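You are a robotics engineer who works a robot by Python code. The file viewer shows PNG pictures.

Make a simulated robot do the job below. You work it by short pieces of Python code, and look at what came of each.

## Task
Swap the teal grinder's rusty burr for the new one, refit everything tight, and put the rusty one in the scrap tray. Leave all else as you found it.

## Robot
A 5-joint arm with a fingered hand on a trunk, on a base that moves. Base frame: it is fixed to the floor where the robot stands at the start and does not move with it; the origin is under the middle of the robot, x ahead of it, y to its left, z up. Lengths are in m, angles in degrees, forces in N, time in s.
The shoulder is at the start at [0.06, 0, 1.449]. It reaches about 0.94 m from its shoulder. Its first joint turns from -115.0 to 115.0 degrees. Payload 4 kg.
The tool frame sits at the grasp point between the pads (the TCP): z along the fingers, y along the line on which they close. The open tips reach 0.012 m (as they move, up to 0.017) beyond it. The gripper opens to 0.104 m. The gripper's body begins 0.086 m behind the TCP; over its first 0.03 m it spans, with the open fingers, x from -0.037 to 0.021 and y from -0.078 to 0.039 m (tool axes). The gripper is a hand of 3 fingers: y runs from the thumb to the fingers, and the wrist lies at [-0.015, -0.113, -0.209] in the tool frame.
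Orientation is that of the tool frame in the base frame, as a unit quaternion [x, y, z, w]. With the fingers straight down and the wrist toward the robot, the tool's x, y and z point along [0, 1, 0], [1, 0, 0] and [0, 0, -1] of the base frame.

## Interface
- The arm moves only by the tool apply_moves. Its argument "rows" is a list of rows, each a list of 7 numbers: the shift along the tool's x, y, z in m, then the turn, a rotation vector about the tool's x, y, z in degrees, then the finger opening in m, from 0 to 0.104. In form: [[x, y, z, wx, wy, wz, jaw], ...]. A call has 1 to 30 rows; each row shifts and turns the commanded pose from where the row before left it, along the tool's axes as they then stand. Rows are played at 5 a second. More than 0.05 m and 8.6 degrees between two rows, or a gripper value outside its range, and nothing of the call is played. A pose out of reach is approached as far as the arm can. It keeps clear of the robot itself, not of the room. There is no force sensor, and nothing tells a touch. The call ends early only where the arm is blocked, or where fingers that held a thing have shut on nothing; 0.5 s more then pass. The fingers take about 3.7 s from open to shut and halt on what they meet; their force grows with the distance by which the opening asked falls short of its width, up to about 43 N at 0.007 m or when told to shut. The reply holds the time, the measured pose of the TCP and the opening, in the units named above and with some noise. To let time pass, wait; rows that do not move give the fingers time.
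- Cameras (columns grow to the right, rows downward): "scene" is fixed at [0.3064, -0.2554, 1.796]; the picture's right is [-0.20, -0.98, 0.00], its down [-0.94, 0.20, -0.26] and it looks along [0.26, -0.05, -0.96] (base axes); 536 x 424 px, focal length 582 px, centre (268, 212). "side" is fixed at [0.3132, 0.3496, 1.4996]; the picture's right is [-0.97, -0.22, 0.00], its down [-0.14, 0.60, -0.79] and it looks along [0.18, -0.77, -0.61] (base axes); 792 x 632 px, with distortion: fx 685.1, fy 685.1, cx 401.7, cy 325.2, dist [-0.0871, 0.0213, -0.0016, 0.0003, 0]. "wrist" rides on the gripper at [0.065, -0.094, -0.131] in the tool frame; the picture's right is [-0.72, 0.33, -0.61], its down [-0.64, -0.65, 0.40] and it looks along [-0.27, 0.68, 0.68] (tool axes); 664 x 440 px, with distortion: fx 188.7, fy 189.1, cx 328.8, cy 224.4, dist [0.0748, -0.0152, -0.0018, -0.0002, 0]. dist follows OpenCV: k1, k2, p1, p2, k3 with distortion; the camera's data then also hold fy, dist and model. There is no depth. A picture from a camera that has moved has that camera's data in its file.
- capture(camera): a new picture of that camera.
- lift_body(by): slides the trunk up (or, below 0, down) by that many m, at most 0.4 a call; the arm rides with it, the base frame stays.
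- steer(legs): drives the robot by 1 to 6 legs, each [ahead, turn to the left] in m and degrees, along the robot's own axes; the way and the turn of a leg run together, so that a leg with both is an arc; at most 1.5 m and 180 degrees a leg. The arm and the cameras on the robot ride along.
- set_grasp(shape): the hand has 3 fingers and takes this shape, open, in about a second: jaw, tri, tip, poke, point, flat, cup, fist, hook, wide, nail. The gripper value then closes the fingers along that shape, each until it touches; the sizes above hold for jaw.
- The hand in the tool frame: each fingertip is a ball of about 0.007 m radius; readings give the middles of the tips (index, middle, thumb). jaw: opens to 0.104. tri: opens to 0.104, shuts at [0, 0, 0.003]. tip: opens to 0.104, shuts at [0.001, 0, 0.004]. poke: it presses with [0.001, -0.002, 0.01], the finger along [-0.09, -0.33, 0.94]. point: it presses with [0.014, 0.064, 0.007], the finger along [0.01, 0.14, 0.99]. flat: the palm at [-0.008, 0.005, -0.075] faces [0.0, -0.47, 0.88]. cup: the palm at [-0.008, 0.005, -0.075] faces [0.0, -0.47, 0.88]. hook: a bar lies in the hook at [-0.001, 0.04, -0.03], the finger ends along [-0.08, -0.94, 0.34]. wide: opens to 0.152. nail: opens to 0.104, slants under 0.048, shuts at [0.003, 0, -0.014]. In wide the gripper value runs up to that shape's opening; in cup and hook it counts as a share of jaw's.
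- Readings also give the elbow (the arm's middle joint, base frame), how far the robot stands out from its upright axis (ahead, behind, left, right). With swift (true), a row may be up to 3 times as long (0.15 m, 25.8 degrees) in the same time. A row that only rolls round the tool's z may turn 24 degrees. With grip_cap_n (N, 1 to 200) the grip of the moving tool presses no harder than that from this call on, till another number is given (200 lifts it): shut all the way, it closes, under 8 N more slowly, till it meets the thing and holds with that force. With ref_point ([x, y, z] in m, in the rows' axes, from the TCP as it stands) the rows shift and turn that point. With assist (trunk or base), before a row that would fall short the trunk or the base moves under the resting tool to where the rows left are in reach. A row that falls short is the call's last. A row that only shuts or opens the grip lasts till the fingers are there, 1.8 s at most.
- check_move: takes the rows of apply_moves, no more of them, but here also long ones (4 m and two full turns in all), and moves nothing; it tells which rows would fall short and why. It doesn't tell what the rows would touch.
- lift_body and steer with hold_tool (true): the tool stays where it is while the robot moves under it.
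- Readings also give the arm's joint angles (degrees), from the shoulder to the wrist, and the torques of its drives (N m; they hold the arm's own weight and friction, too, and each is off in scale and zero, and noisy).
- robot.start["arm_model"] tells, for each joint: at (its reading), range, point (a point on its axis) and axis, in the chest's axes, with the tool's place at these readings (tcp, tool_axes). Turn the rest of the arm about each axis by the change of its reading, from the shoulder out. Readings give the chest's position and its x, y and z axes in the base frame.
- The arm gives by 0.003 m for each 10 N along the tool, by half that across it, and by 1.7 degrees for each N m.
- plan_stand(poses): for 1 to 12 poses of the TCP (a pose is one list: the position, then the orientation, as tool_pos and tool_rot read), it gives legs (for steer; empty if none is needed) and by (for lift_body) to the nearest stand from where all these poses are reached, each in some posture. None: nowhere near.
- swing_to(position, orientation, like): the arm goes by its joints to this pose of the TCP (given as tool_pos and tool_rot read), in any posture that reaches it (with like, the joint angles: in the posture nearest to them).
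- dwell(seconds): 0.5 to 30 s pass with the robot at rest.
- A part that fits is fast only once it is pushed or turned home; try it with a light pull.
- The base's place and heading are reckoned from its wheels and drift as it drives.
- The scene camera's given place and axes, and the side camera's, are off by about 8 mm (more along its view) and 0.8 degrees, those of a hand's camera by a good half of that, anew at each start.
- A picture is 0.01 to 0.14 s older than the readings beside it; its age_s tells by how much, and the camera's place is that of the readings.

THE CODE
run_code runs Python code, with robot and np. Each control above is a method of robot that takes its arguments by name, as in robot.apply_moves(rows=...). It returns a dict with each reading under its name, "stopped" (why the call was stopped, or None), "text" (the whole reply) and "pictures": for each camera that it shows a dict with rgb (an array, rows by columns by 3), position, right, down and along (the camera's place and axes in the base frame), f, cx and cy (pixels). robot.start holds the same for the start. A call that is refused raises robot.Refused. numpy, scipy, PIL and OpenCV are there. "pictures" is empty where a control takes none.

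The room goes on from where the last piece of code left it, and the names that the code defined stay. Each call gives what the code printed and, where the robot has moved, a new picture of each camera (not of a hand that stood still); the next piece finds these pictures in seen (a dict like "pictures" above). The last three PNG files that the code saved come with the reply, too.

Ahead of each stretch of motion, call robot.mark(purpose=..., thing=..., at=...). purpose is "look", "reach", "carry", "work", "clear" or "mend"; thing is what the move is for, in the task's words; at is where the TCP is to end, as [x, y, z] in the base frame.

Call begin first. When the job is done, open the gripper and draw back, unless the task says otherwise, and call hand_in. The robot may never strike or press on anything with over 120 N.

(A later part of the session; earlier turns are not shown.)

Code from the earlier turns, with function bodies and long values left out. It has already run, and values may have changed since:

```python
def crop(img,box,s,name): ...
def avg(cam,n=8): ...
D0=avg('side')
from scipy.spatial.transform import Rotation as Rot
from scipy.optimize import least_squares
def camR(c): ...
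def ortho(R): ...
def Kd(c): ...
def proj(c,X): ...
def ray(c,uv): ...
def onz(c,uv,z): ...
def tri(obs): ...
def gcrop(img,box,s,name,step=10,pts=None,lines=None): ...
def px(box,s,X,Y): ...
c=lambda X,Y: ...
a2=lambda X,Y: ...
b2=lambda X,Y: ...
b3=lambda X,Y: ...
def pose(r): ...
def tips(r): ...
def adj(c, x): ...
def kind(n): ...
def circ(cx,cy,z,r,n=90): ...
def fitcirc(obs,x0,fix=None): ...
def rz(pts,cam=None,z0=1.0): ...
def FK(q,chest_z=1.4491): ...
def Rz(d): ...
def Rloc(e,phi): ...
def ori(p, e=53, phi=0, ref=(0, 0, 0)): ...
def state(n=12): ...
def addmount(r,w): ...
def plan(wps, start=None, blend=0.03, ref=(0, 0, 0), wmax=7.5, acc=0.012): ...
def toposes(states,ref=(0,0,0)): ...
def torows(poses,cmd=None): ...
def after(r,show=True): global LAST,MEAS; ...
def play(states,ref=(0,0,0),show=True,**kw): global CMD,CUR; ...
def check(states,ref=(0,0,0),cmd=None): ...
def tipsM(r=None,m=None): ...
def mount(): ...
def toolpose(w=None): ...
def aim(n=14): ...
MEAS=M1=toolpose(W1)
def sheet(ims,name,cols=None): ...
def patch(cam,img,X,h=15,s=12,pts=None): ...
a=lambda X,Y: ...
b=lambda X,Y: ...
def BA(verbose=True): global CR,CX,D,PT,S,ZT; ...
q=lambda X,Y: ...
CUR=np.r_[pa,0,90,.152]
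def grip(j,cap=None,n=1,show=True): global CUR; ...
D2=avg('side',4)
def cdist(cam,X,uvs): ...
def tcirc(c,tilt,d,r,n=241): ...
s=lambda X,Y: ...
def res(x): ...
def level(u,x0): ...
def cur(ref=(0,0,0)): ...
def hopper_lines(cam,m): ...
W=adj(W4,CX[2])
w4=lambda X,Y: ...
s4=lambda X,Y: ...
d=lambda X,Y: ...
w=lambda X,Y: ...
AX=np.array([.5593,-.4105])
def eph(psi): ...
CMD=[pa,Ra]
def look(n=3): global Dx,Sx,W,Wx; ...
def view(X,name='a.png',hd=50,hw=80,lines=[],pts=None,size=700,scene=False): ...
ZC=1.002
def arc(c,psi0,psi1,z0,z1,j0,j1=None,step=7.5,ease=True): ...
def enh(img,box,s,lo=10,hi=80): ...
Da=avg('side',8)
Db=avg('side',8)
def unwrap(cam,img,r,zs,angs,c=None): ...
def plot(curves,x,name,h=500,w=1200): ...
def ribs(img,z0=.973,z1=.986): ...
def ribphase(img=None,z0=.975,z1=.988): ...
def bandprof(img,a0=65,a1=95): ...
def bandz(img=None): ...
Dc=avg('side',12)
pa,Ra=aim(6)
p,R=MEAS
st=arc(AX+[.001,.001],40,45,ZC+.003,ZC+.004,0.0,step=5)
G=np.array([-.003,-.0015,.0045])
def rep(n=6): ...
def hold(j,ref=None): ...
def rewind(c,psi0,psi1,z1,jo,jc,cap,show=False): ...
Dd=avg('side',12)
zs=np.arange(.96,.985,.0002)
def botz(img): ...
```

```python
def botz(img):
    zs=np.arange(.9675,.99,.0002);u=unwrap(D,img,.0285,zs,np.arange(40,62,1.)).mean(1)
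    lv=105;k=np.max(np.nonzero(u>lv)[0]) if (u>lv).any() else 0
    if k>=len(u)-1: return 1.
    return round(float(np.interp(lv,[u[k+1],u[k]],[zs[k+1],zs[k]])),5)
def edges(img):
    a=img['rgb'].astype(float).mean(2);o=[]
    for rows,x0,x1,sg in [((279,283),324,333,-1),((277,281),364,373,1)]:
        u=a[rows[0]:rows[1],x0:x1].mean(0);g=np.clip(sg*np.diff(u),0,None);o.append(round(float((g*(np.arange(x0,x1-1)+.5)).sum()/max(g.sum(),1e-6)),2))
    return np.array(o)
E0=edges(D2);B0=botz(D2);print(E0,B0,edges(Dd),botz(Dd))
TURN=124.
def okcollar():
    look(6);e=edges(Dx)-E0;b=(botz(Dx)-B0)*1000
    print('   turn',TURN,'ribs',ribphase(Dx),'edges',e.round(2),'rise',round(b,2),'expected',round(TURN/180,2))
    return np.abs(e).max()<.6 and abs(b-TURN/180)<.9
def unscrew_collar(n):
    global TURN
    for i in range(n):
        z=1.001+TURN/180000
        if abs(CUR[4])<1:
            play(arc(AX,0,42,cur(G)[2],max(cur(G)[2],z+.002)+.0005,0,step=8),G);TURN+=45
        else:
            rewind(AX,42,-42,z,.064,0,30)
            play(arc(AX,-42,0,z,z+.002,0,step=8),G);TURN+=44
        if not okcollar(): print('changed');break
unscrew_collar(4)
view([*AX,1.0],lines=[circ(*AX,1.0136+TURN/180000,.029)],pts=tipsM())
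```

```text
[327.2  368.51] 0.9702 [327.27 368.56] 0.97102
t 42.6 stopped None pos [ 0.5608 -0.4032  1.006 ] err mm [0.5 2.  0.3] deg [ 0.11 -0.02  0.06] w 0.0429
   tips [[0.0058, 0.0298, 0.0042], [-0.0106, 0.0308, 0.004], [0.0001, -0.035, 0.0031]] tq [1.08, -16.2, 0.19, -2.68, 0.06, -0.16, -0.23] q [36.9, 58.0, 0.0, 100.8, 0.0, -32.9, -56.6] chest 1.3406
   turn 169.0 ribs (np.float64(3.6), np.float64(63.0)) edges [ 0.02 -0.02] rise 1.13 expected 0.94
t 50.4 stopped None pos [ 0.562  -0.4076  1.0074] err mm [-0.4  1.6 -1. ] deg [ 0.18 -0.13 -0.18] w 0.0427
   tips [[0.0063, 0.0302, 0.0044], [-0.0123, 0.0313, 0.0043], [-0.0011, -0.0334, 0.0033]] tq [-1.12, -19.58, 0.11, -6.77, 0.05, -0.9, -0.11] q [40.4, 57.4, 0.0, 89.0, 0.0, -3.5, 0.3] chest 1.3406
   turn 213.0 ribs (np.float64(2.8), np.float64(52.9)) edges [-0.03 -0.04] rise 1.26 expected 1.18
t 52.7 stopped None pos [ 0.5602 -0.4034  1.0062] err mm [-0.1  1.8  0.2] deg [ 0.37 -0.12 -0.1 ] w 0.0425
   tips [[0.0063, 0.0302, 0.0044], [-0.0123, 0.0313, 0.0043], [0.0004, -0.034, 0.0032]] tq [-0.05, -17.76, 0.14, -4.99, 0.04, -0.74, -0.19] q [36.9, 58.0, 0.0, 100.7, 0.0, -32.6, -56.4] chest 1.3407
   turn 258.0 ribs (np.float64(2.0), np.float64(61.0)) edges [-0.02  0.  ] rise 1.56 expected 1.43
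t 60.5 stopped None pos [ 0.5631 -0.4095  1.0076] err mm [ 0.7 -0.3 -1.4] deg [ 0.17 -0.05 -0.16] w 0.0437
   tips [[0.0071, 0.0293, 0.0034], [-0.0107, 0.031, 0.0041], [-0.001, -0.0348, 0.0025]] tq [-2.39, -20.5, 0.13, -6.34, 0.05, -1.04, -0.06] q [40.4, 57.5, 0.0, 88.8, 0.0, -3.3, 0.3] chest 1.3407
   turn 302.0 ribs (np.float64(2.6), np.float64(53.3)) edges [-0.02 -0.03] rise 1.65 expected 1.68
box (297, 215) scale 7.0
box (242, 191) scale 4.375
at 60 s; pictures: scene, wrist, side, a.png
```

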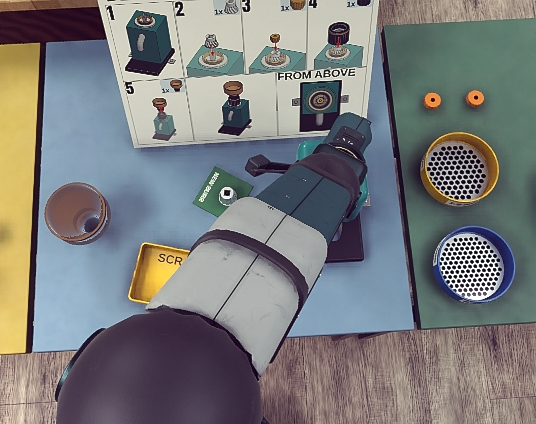

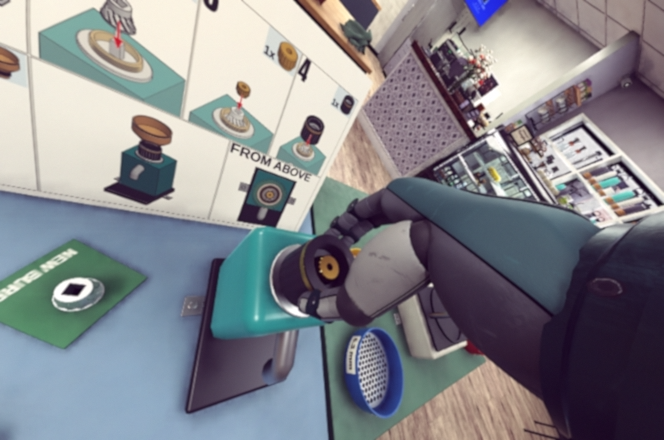

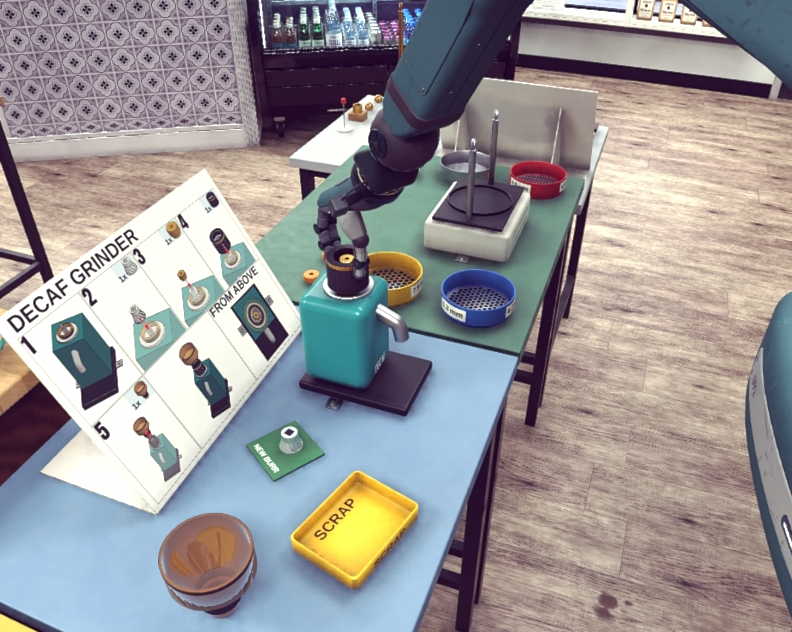

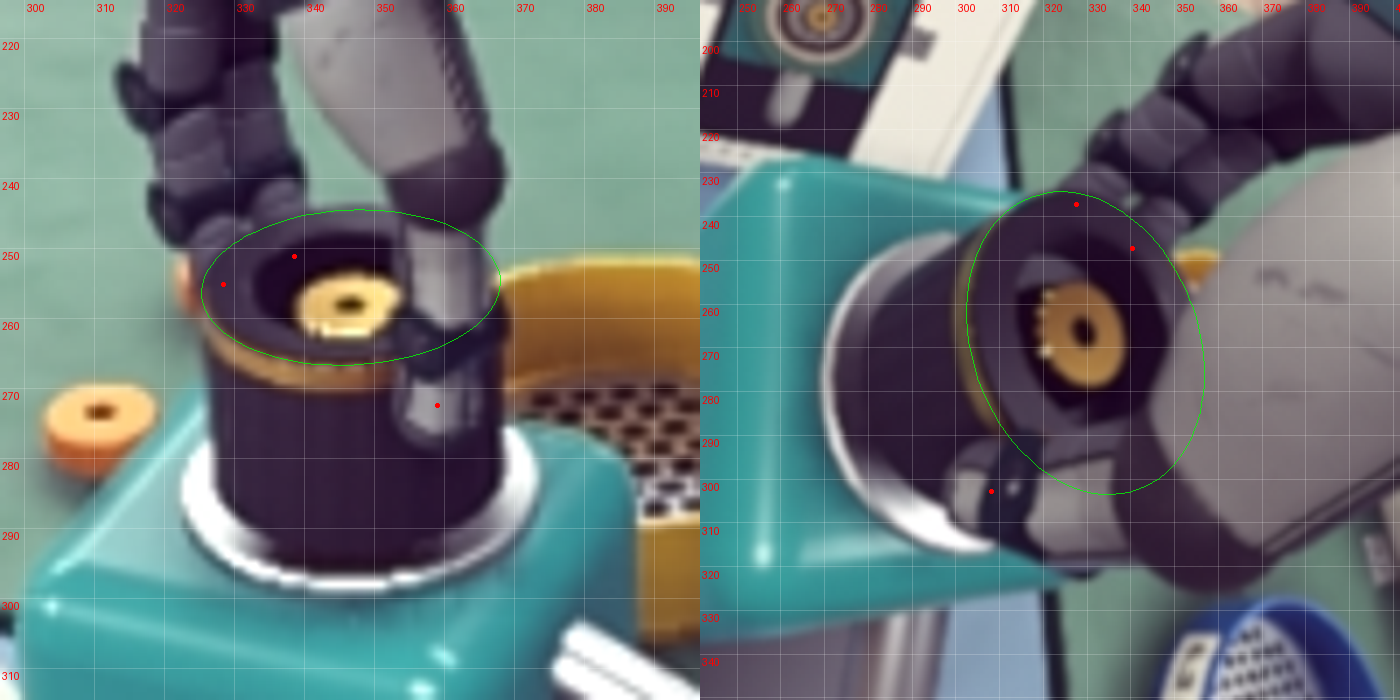

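```python
def unscrew_collar(n):
    global TURN
    for i in range(n):
        z=1.000+TURN/180000
        if abs(CUR[4])<1:
            play(arc(AX,0,42,cur(G)[2],cur(G)[2]+.0025,0,step=8),G);TURN+=45
        else:
            rewind(AX,42,-42,z,.064,0,30)
            play(arc(AX,-42,0,z,z+.0025,0,step=8),G);TURN+=44
        if not okcollar(): print('changed');break
unscrew_collar(4)
view([*AX,1.0],lines=[circ(*AX,1.0136+TURN/180000,.029)],pts=tipsM())
```

```text
t 62.7 stopped None pos [ 0.5602 -0.4037  1.0077] err mm [-0.2  1.5 -0.5] deg [ 0.48  0.16 -0.06] w 0.0433
   tips [[0.0057, 0.0293, 0.0033], [-0.0107, 0.031, 0.0041], [0.0008, -0.0347, 0.0036]] tq [-0.37, -18.58, 0.15, -4.66, 0.02, -0.68, -0.17] q [37.0, 57.8, 0.0, 100.6, 0.0, -32.1, -56.6] chest 1.3407
   turn 347.0 ribs (np.float64(0.6), np.float64(60.1)) edges [0.01 0.02] rise 1.9 expected 1.93
t 70.8 stopped None pos [ 0.5635 -0.4071  1.0084] err mm [ 1.1  2.1 -0.6] deg [ 0.15 -0.18 -0.14] w 0.0427
   tips [[0.0069, 0.0302, 0.004], [-0.0116, 0.0305, 0.0039], [-0.001, -0.0338, 0.0032]] tq [-1.07, -20.21, 0.1, -5.66, 0.06, -0.38, -0.17] q [40.4, 57.3, 0.0, 89.0, 0.0, -3.4, 0.4] chest 1.3395
   turn 391.0 ribs (np.float64(2.0), np.float64(58.3)) edges [ 0.01 -0.01] rise 2.32 expected 2.17
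t 72.9 stopped None pos [ 0.5606 -0.4042  1.0078] err mm [ 0.3  0.9 -0.4] deg [ 0.35  0.06 -0.05] w 0.0418
   tips [[0.0075, 0.0287, 0.0043], [-0.011, 0.0316, 0.005], [0.0013, -0.0349, 0.0032]] tq [0.75, -19.2, 0.09, -5.59, 0.04, -1.19, -0.3] q [37.0, 57.8, 0.0, 100.6, 0.0, -32.2, -56.6] chest 1.3414
   turn 436.0 ribs (np.float64(0.1), np.float64(56.5)) edges [-0.01  0.02] rise 2.44 expected 2.42
t 80.7 stopped None pos [ 0.563  -0.4082  1.0105] err mm [0.6 1.  1.1] deg [ 0.13 -0.08 -0.26] w 0.0431
   tips [[0.0064, 0.0301, 0.004], [-0.0123, 0.0306, 0.004], [-0.0011, -0.0344, 0.0026]] tq [-1.68, -21.31, 0.12, -6.3, 0.04, -0.8, -0.12] q [40.4, 57.2, 0.0, 88.9, 0.0, -3.2, 0.4] chest 1.3409
   turn 480.0 ribs (np.float64(1.3), np.float64(57.9)) edges [0.01 0.01] rise 2.85 expected 2.67
box (297, 215) scale 7.0
box (241, 191) scale 4.375
at 81 s; pictures: scene, wrist, side, a.png
```

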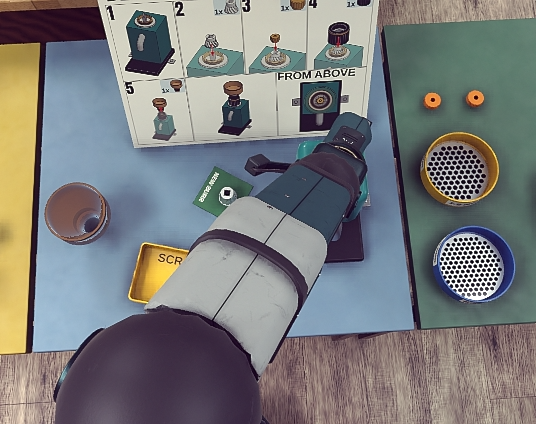

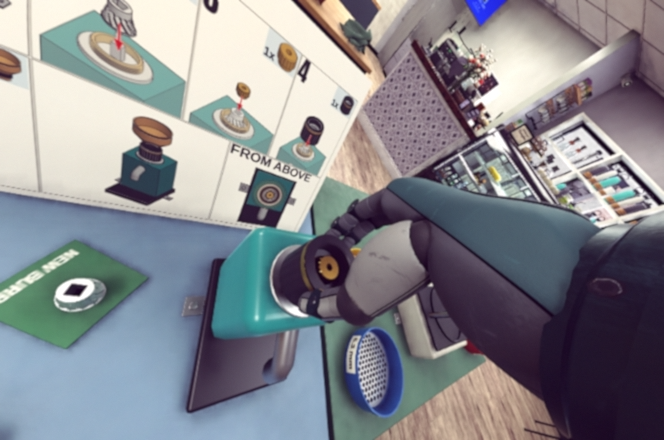

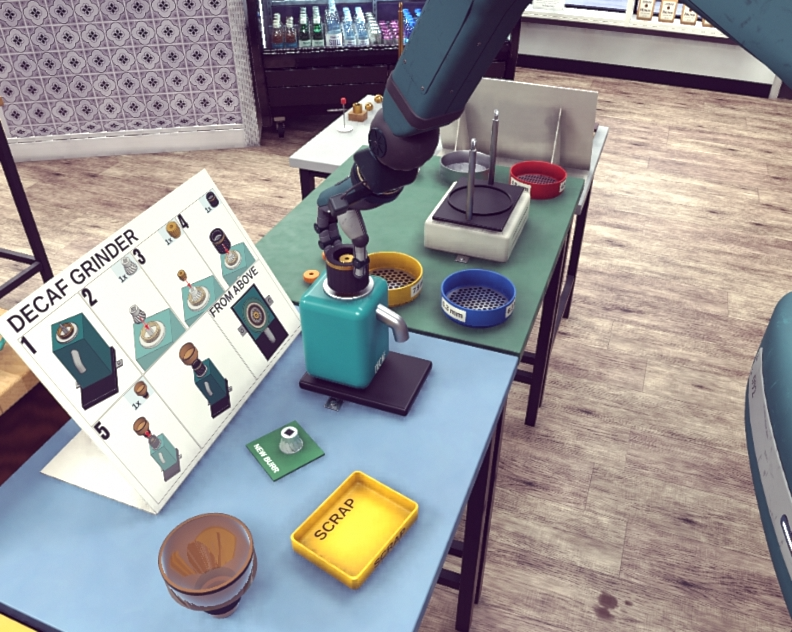

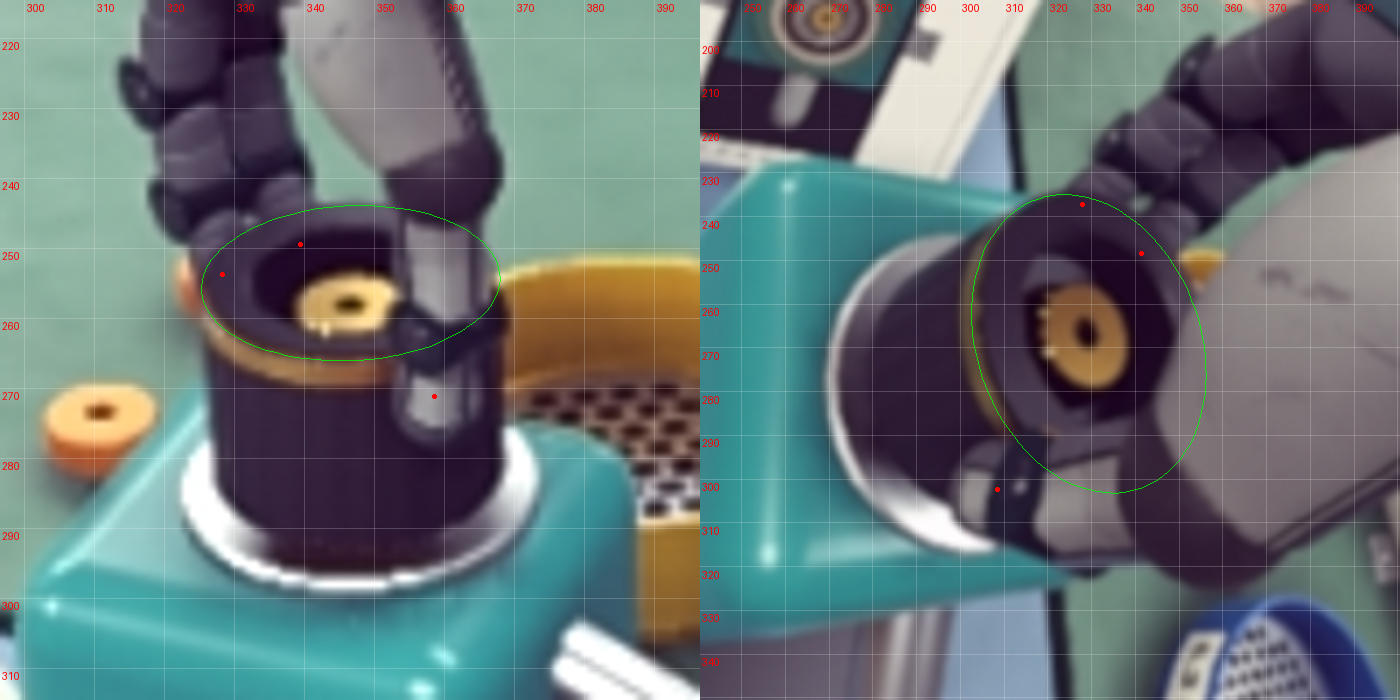

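```python
unscrew_collar(6)
view([*AX,1.0],lines=[circ(*AX,1.0136+TURN/180000,.029)],pts=tipsM())
```

```text
t 82.9 stopped None pos [ 0.5601 -0.405   1.0086] err mm [-0.3  0.1 -0.1] deg [ 0.32 -0.09 -0.11] w 0.0431
   tips [[0.0051, 0.029, 0.0032], [-0.011, 0.0315, 0.004], [0.0003, -0.0347, 0.0032]] tq [0.41, -18.94, 0.1, -4.8, 0.05, -0.84, -0.19] q [37.0, 57.7, 0.0, 100.8, 0.0, -32.4, -56.5] chest 1.341
   turn 525.0 ribs (np.float64(0.5), np.float64(59.8)) edges [0.01 0.03] rise 3.14 expected 2.92
t 91.0 stopped None pos [ 0.5622 -0.4095  1.0095] err mm [-0.2 -0.3 -0.4] deg [ 0.06 -0.19 -0.16] w 0.0441
   tips [[0.0055, 0.0313, 0.004], [-0.0112, 0.0309, 0.0038], [0.0004, -0.0342, 0.0028]] tq [-2.45, -20.22, 0.13, -5.67, 0.05, -0.74, -0.08] q [40.5, 57.1, 0.0, 89.2, 0.0, -3.4, 0.3] chest 1.341
   turn 569.0 ribs (np.float64(0.4), np.float64(61.2)) edges [0.03 0.  ] rise 3.26 expected 3.16
t 93.2 stopped None pos [ 0.5607 -0.404   1.0099] err mm [0.3 1.2 0.7] deg [ 0.4  -0.09 -0.24] w 0.043
   tips [[0.0069, 0.0303, 0.0038], [-0.011, 0.0324, 0.0033], [0.001, -0.0343, 0.0022]] tq [-0.66, -18.45, 0.11, -4.11, 0.05, -0.62, -0.18] q [37.0, 57.5, 0.0, 100.9, 0.0, -32.3, -56.4] chest 1.341
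   turn 614.0 ribs (np.float64(0.1), np.float64(70.8)) edges [0.02 0.03] rise 3.5 expected 3.41
t 101.3 stopped None pos [ 0.562  -0.4088  1.0112] err mm [-0.4  0.4  0.8] deg [ 0.19 -0.16 -0.31] w 0.0429
   tips [[0.006, 0.0295, 0.0041], [-0.0117, 0.0314, 0.004], [-0.001, -0.0339, 0.0024]] tq [-1.31, -21.38, 0.02, -6.61, 0.08, -1.04, -0.13] q [40.5, 57.0, 0.0, 89.1, 0.0, -3.2, 0.4] chest 1.3399
   turn 658.0 ribs (np.float64(1.8), np.float64(57.7)) edges [-0.02 -0.03] rise 3.9 expected 3.66
t 103.4 stopped None pos [ 0.5603 -0.4043  1.011 ] err mm [-0.1  0.9  1.3] deg [ 0.44 -0.02 -0.15] w 0.0426
   tips [[0.006, 0.0295, 0.0041], [-0.011, 0.0322, 0.0049], [0.0018, -0.0343, 0.0028]] tq [0.76, -19.64, 0.08, -5.15, 0.03, -0.98, -0.32] q [37.1, 57.3, 0.0, 101.0, 0.0, -32.0, -56.4] chest 1.3399
   turn 703.0 ribs (np.float64(14.7), np.float64(59.2)) edges [-0.01  0.1 ] rise 3.98 expected 3.91
t 111.5 stopped None pos [ 0.5634 -0.4089  1.0144] err mm [1.  0.3 3.5] deg [ 0.09 -0.01  0.01] w 0.043
   tips [[0.0055, 0.0313, 0.0033], [-0.0113, 0.0313, 0.0036], [0.0013, -0.0341, 0.003]] tq [1.0, -18.01, 0.04, -4.54, 0.04, -0.26, -0.29] q [40.4, 56.7, 0.0, 89.1, 0.0, -2.8, 0.2] chest 1.3399
   turn 747.0 ribs (np.float64(12.4), np.float64(25.4)) edges [ 0.14 -0.16] rise 4.64 expected 4.15
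box (297, 215) scale 7.0
box (238, 192) scale 4.375
at 111 s; pictures: scene, wrist, side, a.png
```

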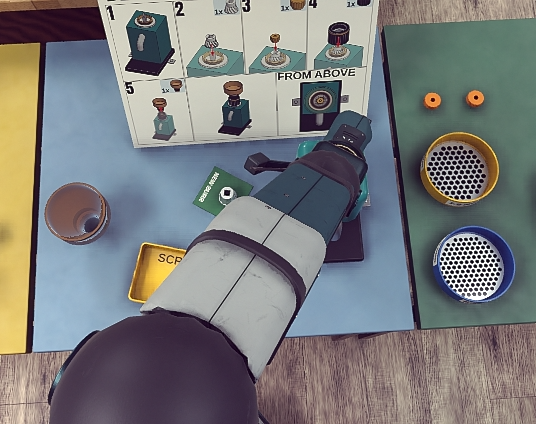

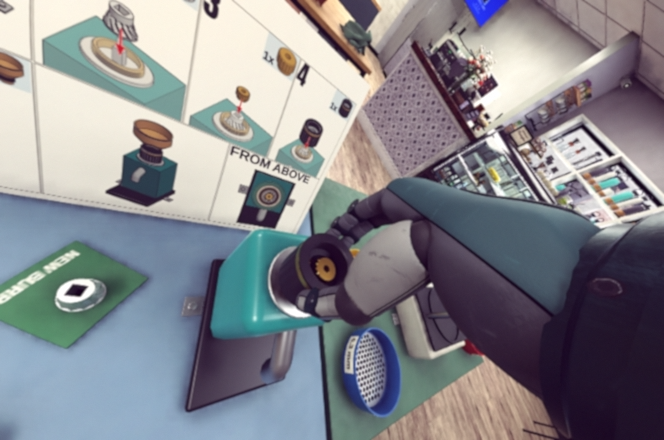

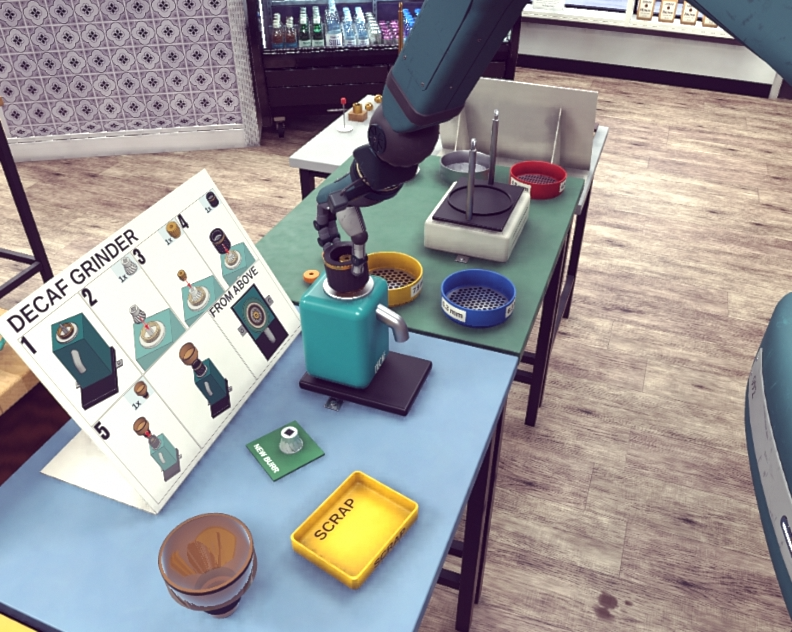

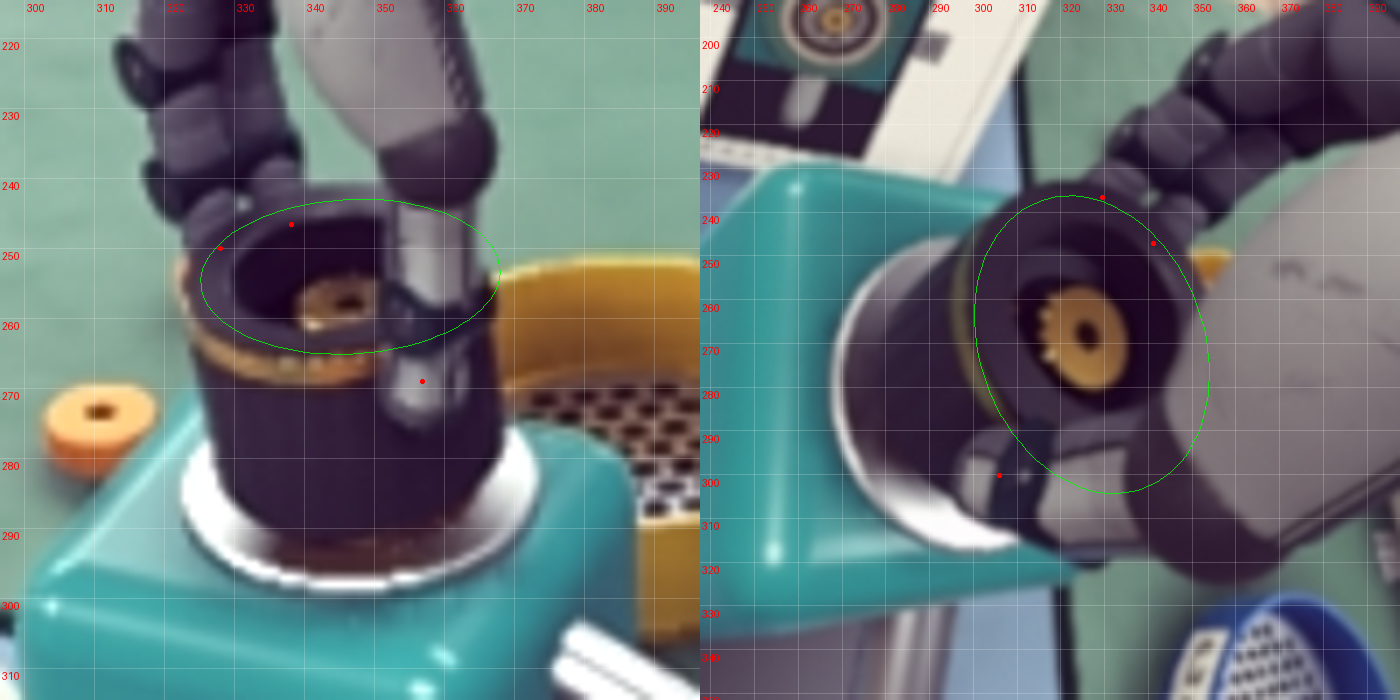

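```python
CP=np.array([.425,-.275])
robot.mark(purpose='carry',thing="the grinder's collar",at=[*map(float,CP),.84])
z=cur(G)[2]
play(plan([(*AX,z+.008,*eph(0),0,.004),(*AX,z+.02,*eph(-4),0,.008),(*AX,z+.052,*eph(-5),0,.012)],start=cur(G)),G)
look(6);S5,D5,W5,M5=Sx,Dx,Wx,MEAS
gcrop(D5['rgb'],(305,205,385,305),11,'a.png')
gcrop(W5['rgb'],(215,215,365,325),8,'b.png')
```

```text
t 113.4 stopped None pos [ 0.561  -0.4103  1.0647] err mm [-1.3 -0.6  1.6] deg [ 0.03  0.03 -0.14] w 0.0435
   tips [[0.0055, 0.0313, 0.0033], [-0.012, 0.0314, 0.0043], [-0.0008, -0.0342, 0.0025]] tq [-0.25, -20.1, 0.03, -6.74, 0.03, -0.97, -0.05] q [40.9, 50.2, 0.0, 91.8, 0.0, 0.8, 6.4] chest 1.3399
at 113 s; pictures: scene, wrist, side, a.png, b.png
```

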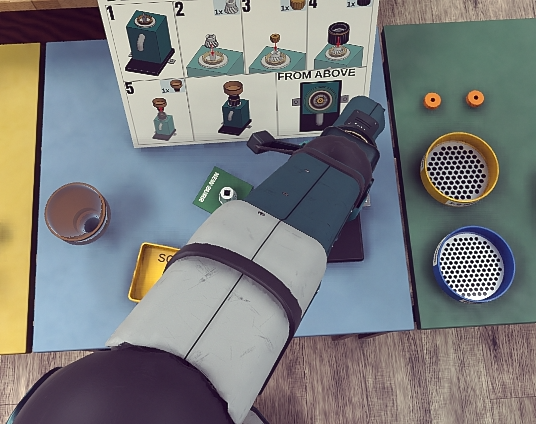

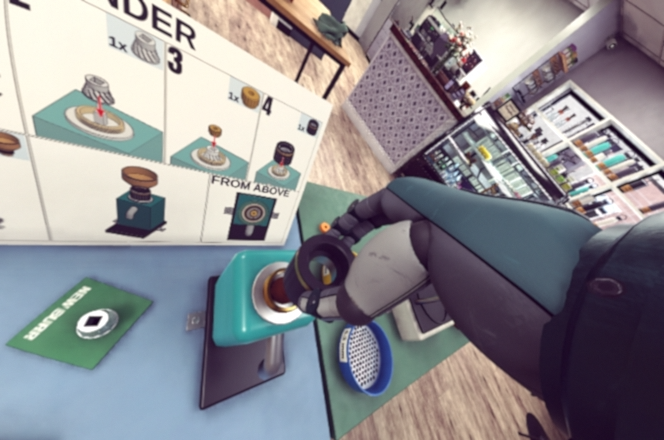

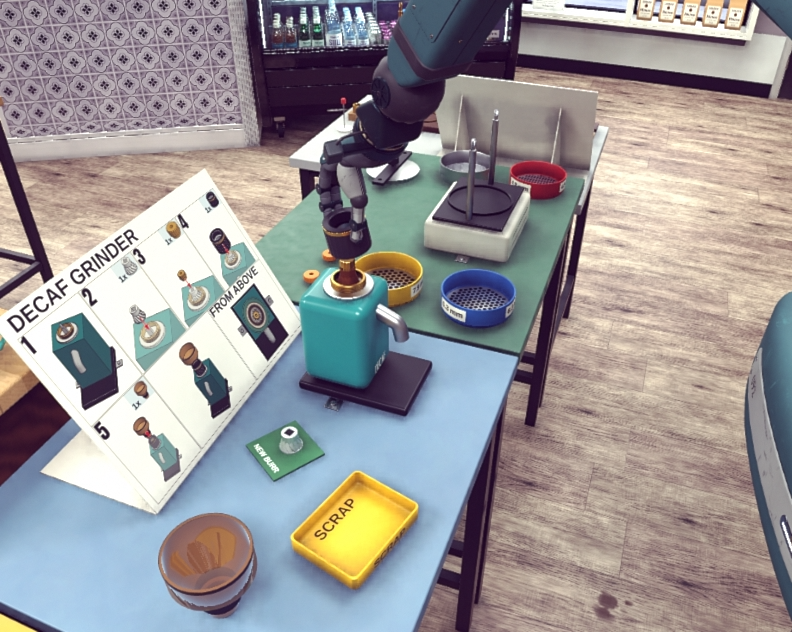

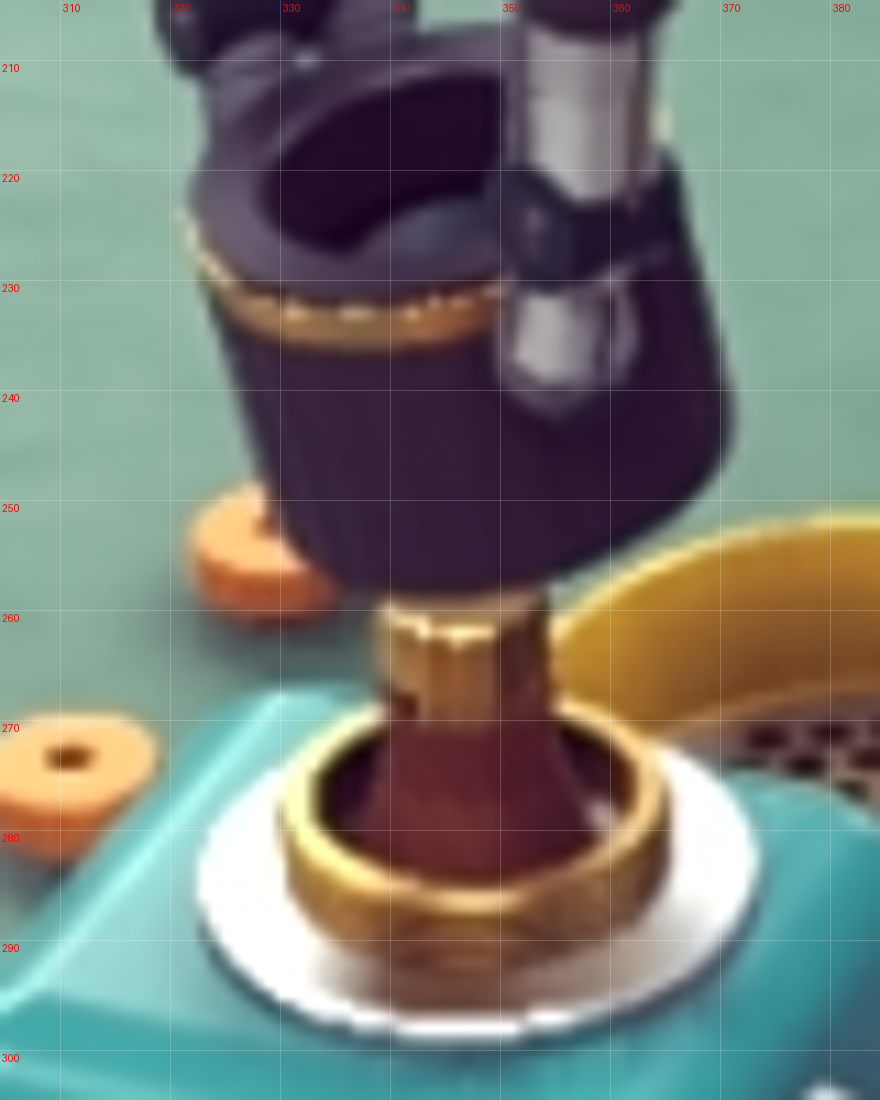

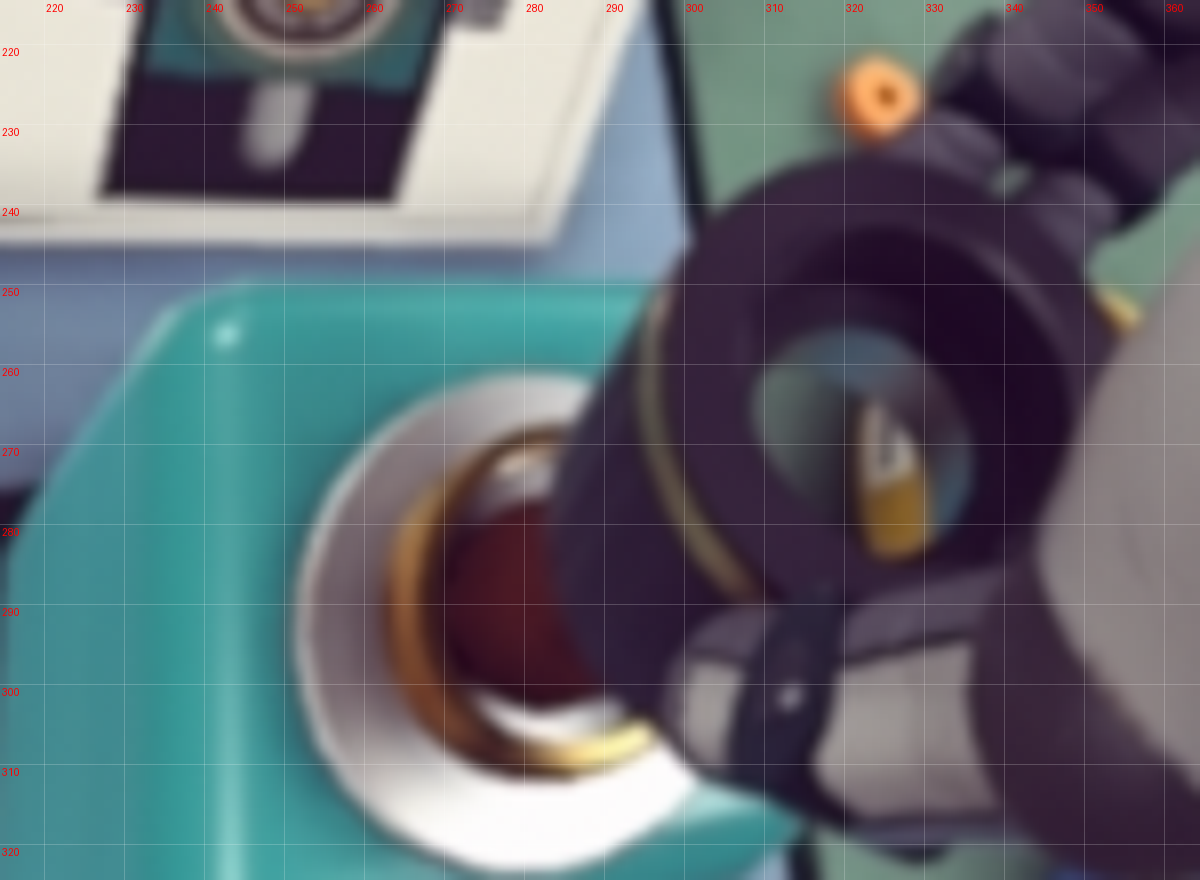

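```python
d=lambda X,Y:px((305,205),11,X,Y); w=lambda X,Y:px((215,215),8,X,Y)
def fitpart(obs,prof,x0,m):
    def res(x): return np.concatenate([cdist(c,tcirc(x[:3],x[3:5],*prof[k]),u) for k,c,u in obs])
    o=least_squares(res,x0,x_scale=[.001]*3+[.02]*2,loss='soft_l1');x=o.x
    print(x[:3].round(4),np.degrees(x[3:5]).round(1),o.fun.round(1))
    up=Rot.from_rotvec([-x[4],x[3],0]).apply([0,0,1]);b=x[:3]-up*prof[-1][0];p,R=m
    print('bottom',b.round(4),'in tool',(R.T@(b-p)).round(4),(R.T@up).round(3))
    return x,R.T@(b-p),R.T@up
CPROF=[(0,.029),(.0435,.028)]
obs=[(0,D,[d(188,205),d(480,24),d(380,45),d(250,290),d(350,308),d(480,292),d(215,135)]),
(0,W,[w(880,153),w(780,175),w(710,222),w(657,370),w(690,500),w(760,590),w(1040,228),w(1110,345)]),
(1,D,[d(450,600),d(310,560),d(600,561),d(700,490),d(737,410)]),(1,W,[w(549,520),w(570,640),w(650,730)])]
cx_,CB,CU=fitpart(obs,CPROF,[*AX,1.07,.2,.1],M5)
ec,pc=level(CU,[53,0]);print(ec,pc)
print('boss top',fitcirc([(D,[d(277,810),d(673,800),d(470,912),d(340,880),d(620,868)])],[*AX,.98,.025],{0:AX[0],1:AX[1]}))
print('boss inner',fitcirc([(D,[d(312,800),d(640,790),d(470,882)])],[*AX,.98,.02],{0:AX[0],1:AX[1]}))
print('nut bottom',fitcirc([(D,[d(465,735)])],[*AX,.995,.011],{0:AX[0],1:AX[1],3:.011}))
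```

```text
[ 0.5603 -0.4104  1.0703] [7.6 6.3] [ 0.8  0.6  0.3  0.8  0.5  0.5  1.   0.5 -0.9 -0.9 -0.5 -0.1 -0.2  0.6
 -1.1  0.3  0.4 -0.3 -0.4  0.7 -0.   0.7  0.3]
bottom [ 0.5545 -0.4152  1.0274] in tool [-0.0105 -0.001   0.0366] [ 0.236  0.012 -0.972]
50.23064192341614 21.667235073918047
boss top (array([ 0.55930004, -0.41049999,  0.97988753,  0.0249079 ]), np.float64(0.0006591390365115676))
boss inner (array([ 0.55930002, -0.41049999,  0.98112478,  0.02072296]), np.float64(9.650428796441346e-05))
nut bottom (array([ 0.5593    , -0.4105    ,  0.99651931,  0.011     ]), np.float64(8.087213190788312e-12))
at 113 s; pictures: none, as the robot has not moved
```

```python
c0=cur(CB)
robot.mark(purpose='carry',thing="the grinder's collar",at=[*map(float,CP),.838])
st=plan([(c0[0]-.02,c0[1]+.03,c0[2]+.008,52,12,0,.025),(CP[0]+.015,CP[1],1.0,ec,pc,0,.04),(*CP,ZT+.008,ec,pc,0,.04)],start=c0,blend=.06)
check(st,CB);play(st,CB)
look()
def partlines(B,U,prof):
    p,R=MEAS;up=R@U;top=p+R@B+up*prof[-1][0]
    return [tcirc(top,[np.arcsin(up[0]),np.arcsin(up[1])],*k) for k in prof]
view([*CP,.83],lines=partlines(CB,CU,CPROF))
```

```text
12 rows; every row is in reach
fingertips at the last pose, as now bent (base frame): [[0.448, -0.297, 0.846], [0.433, -0.306, 0.842], [0.407, -0.246, 0.845]]
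t 116.3 stopped None pos [ 0.4286 -0.2741  0.8484] err mm [2.  0.5 2. ] deg [0.19 0.02 0.05] w 0.0435
   tips [[0.0055, 0.0313, 0.0033], [-0.012, 0.0314, 0.0043], [-0.0008, -0.0342, 0.0025]] tq [-0.94, -17.53, 0.21, -1.21, 0.07, -0.87, 0.0] q [40.1, 73.1, 0.0, 114.0, 0.0, -46.7, 21.9] chest 1.3399
box (372, 387) scale 7.0
box (240, 195) scale 4.375
at 116 s; pictures: scene, wrist, side, a.png
```

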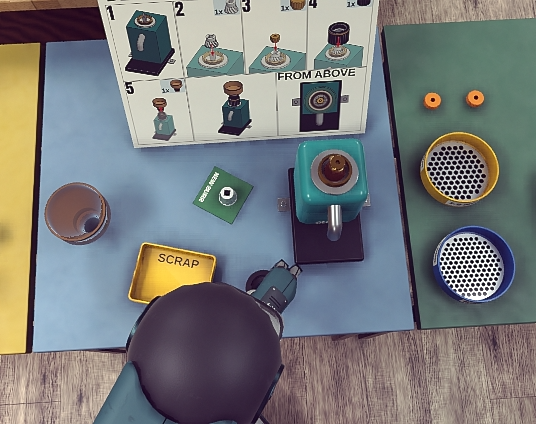

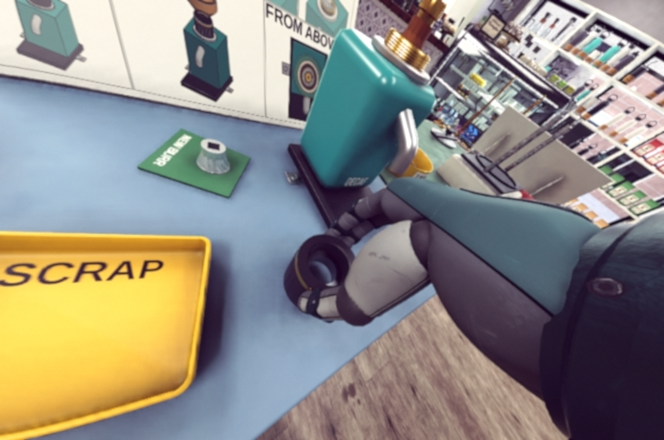

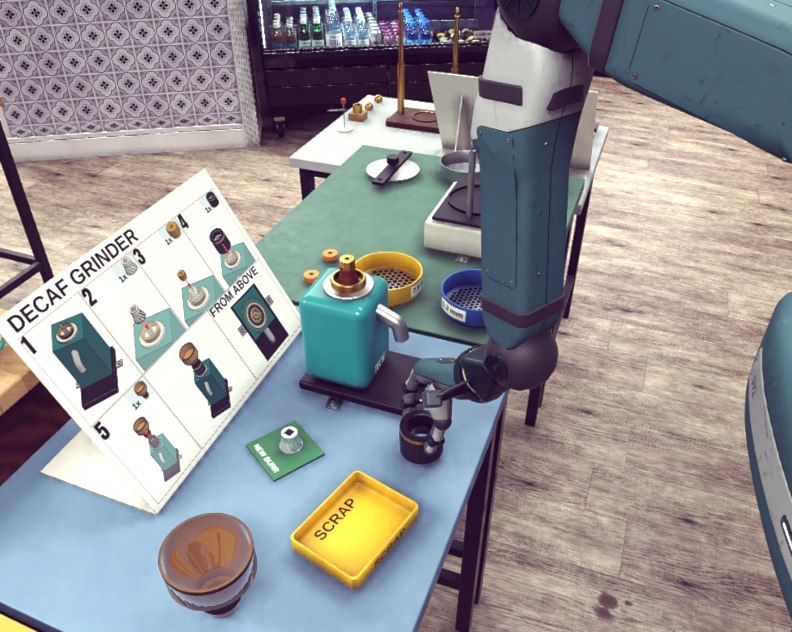

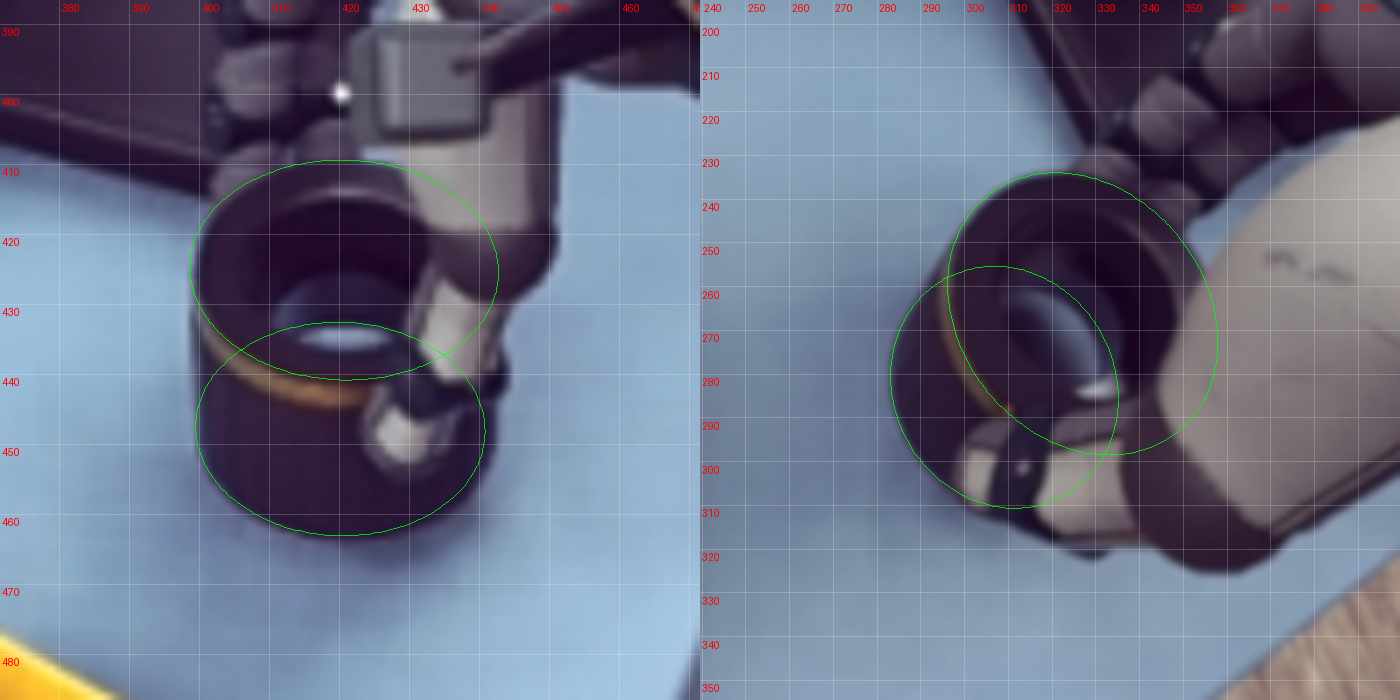

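```python
play(plan([(*CP,ZT-.0028,ec,pc,0,.004)],start=cur(CB)),CB)
robot.mark(purpose='clear',thing="the grinder's collar",at=[*map(float,CP),.90])
grip(.07)
def sync():
    global CMD
    pa,Ra=aim(6); print('aim drift mm',((pa-CMD[0])*1000).round(1),Rot.from_matrix(Ra@CMD[1].T).as_rotvec(degrees=True).round(2)); CMD=[pa,Ra]
sync()
look(10);S6,D6,W6,M6=Sx,Dx,Wx,MEAS
view([*AX,.995],hd=30,hw=50,scene=True,size=600,lines=[circ(*AX,1.0105,.011),circ(*AX,.9965,.011),circ(*AX,.98,.025)])
view(PT['burr_top']-[0,0,.01],'b.png',hd=20,hw=30,scene=True,size=600)
```

```text
t 117.1 stopped None pos [ 0.4263 -0.2735  0.8371] err mm [-0.3  1.1  1.5] deg [ 0.19  0.04 -0.07] w 0.0435
   tips [[0.0055, 0.0313, 0.0033], [-0.012, 0.0314, 0.0043], [-0.0008, -0.0342, 0.0025]] tq [-0.61, -17.88, 0.07, -0.66, 0.07, -1.0, 0.01] q [40.2, 74.9, 0.0, 112.8, 0.0, -47.3, 21.8] chest 1.3399
t 118.3 stopped None pos [ 0.4265 -0.2736  0.8369] err mm [-0.1  1.   1.3] deg [ 0.17  0.04 -0.07] w 0.0725
   tips [[0.0062, 0.0432, 0.0046], [-0.0111, 0.0423, 0.0048], [-0.0003, -0.0437, 0.0033]] tq [-0.6, -16.77, 0.19, -0.71, 0.02, -0.73, -0.05] q [40.2, 74.9, 0.0, 112.7, 0.0, -47.2, 21.8] chest 1.3399
aim drift mm [-1.2  0.1  2.3] [ 0.18 -0.03 -0.01]
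box (317, 238) scale 10.0
box (383, -47) scale 6.0
box (306, 136) scale 10.0
box (270, 417) scale 15.0
box (183, 114) scale 10.0
box (207, 174) scale 15.0
at 118 s; pictures: scene, wrist, side, a.png, b.png
```

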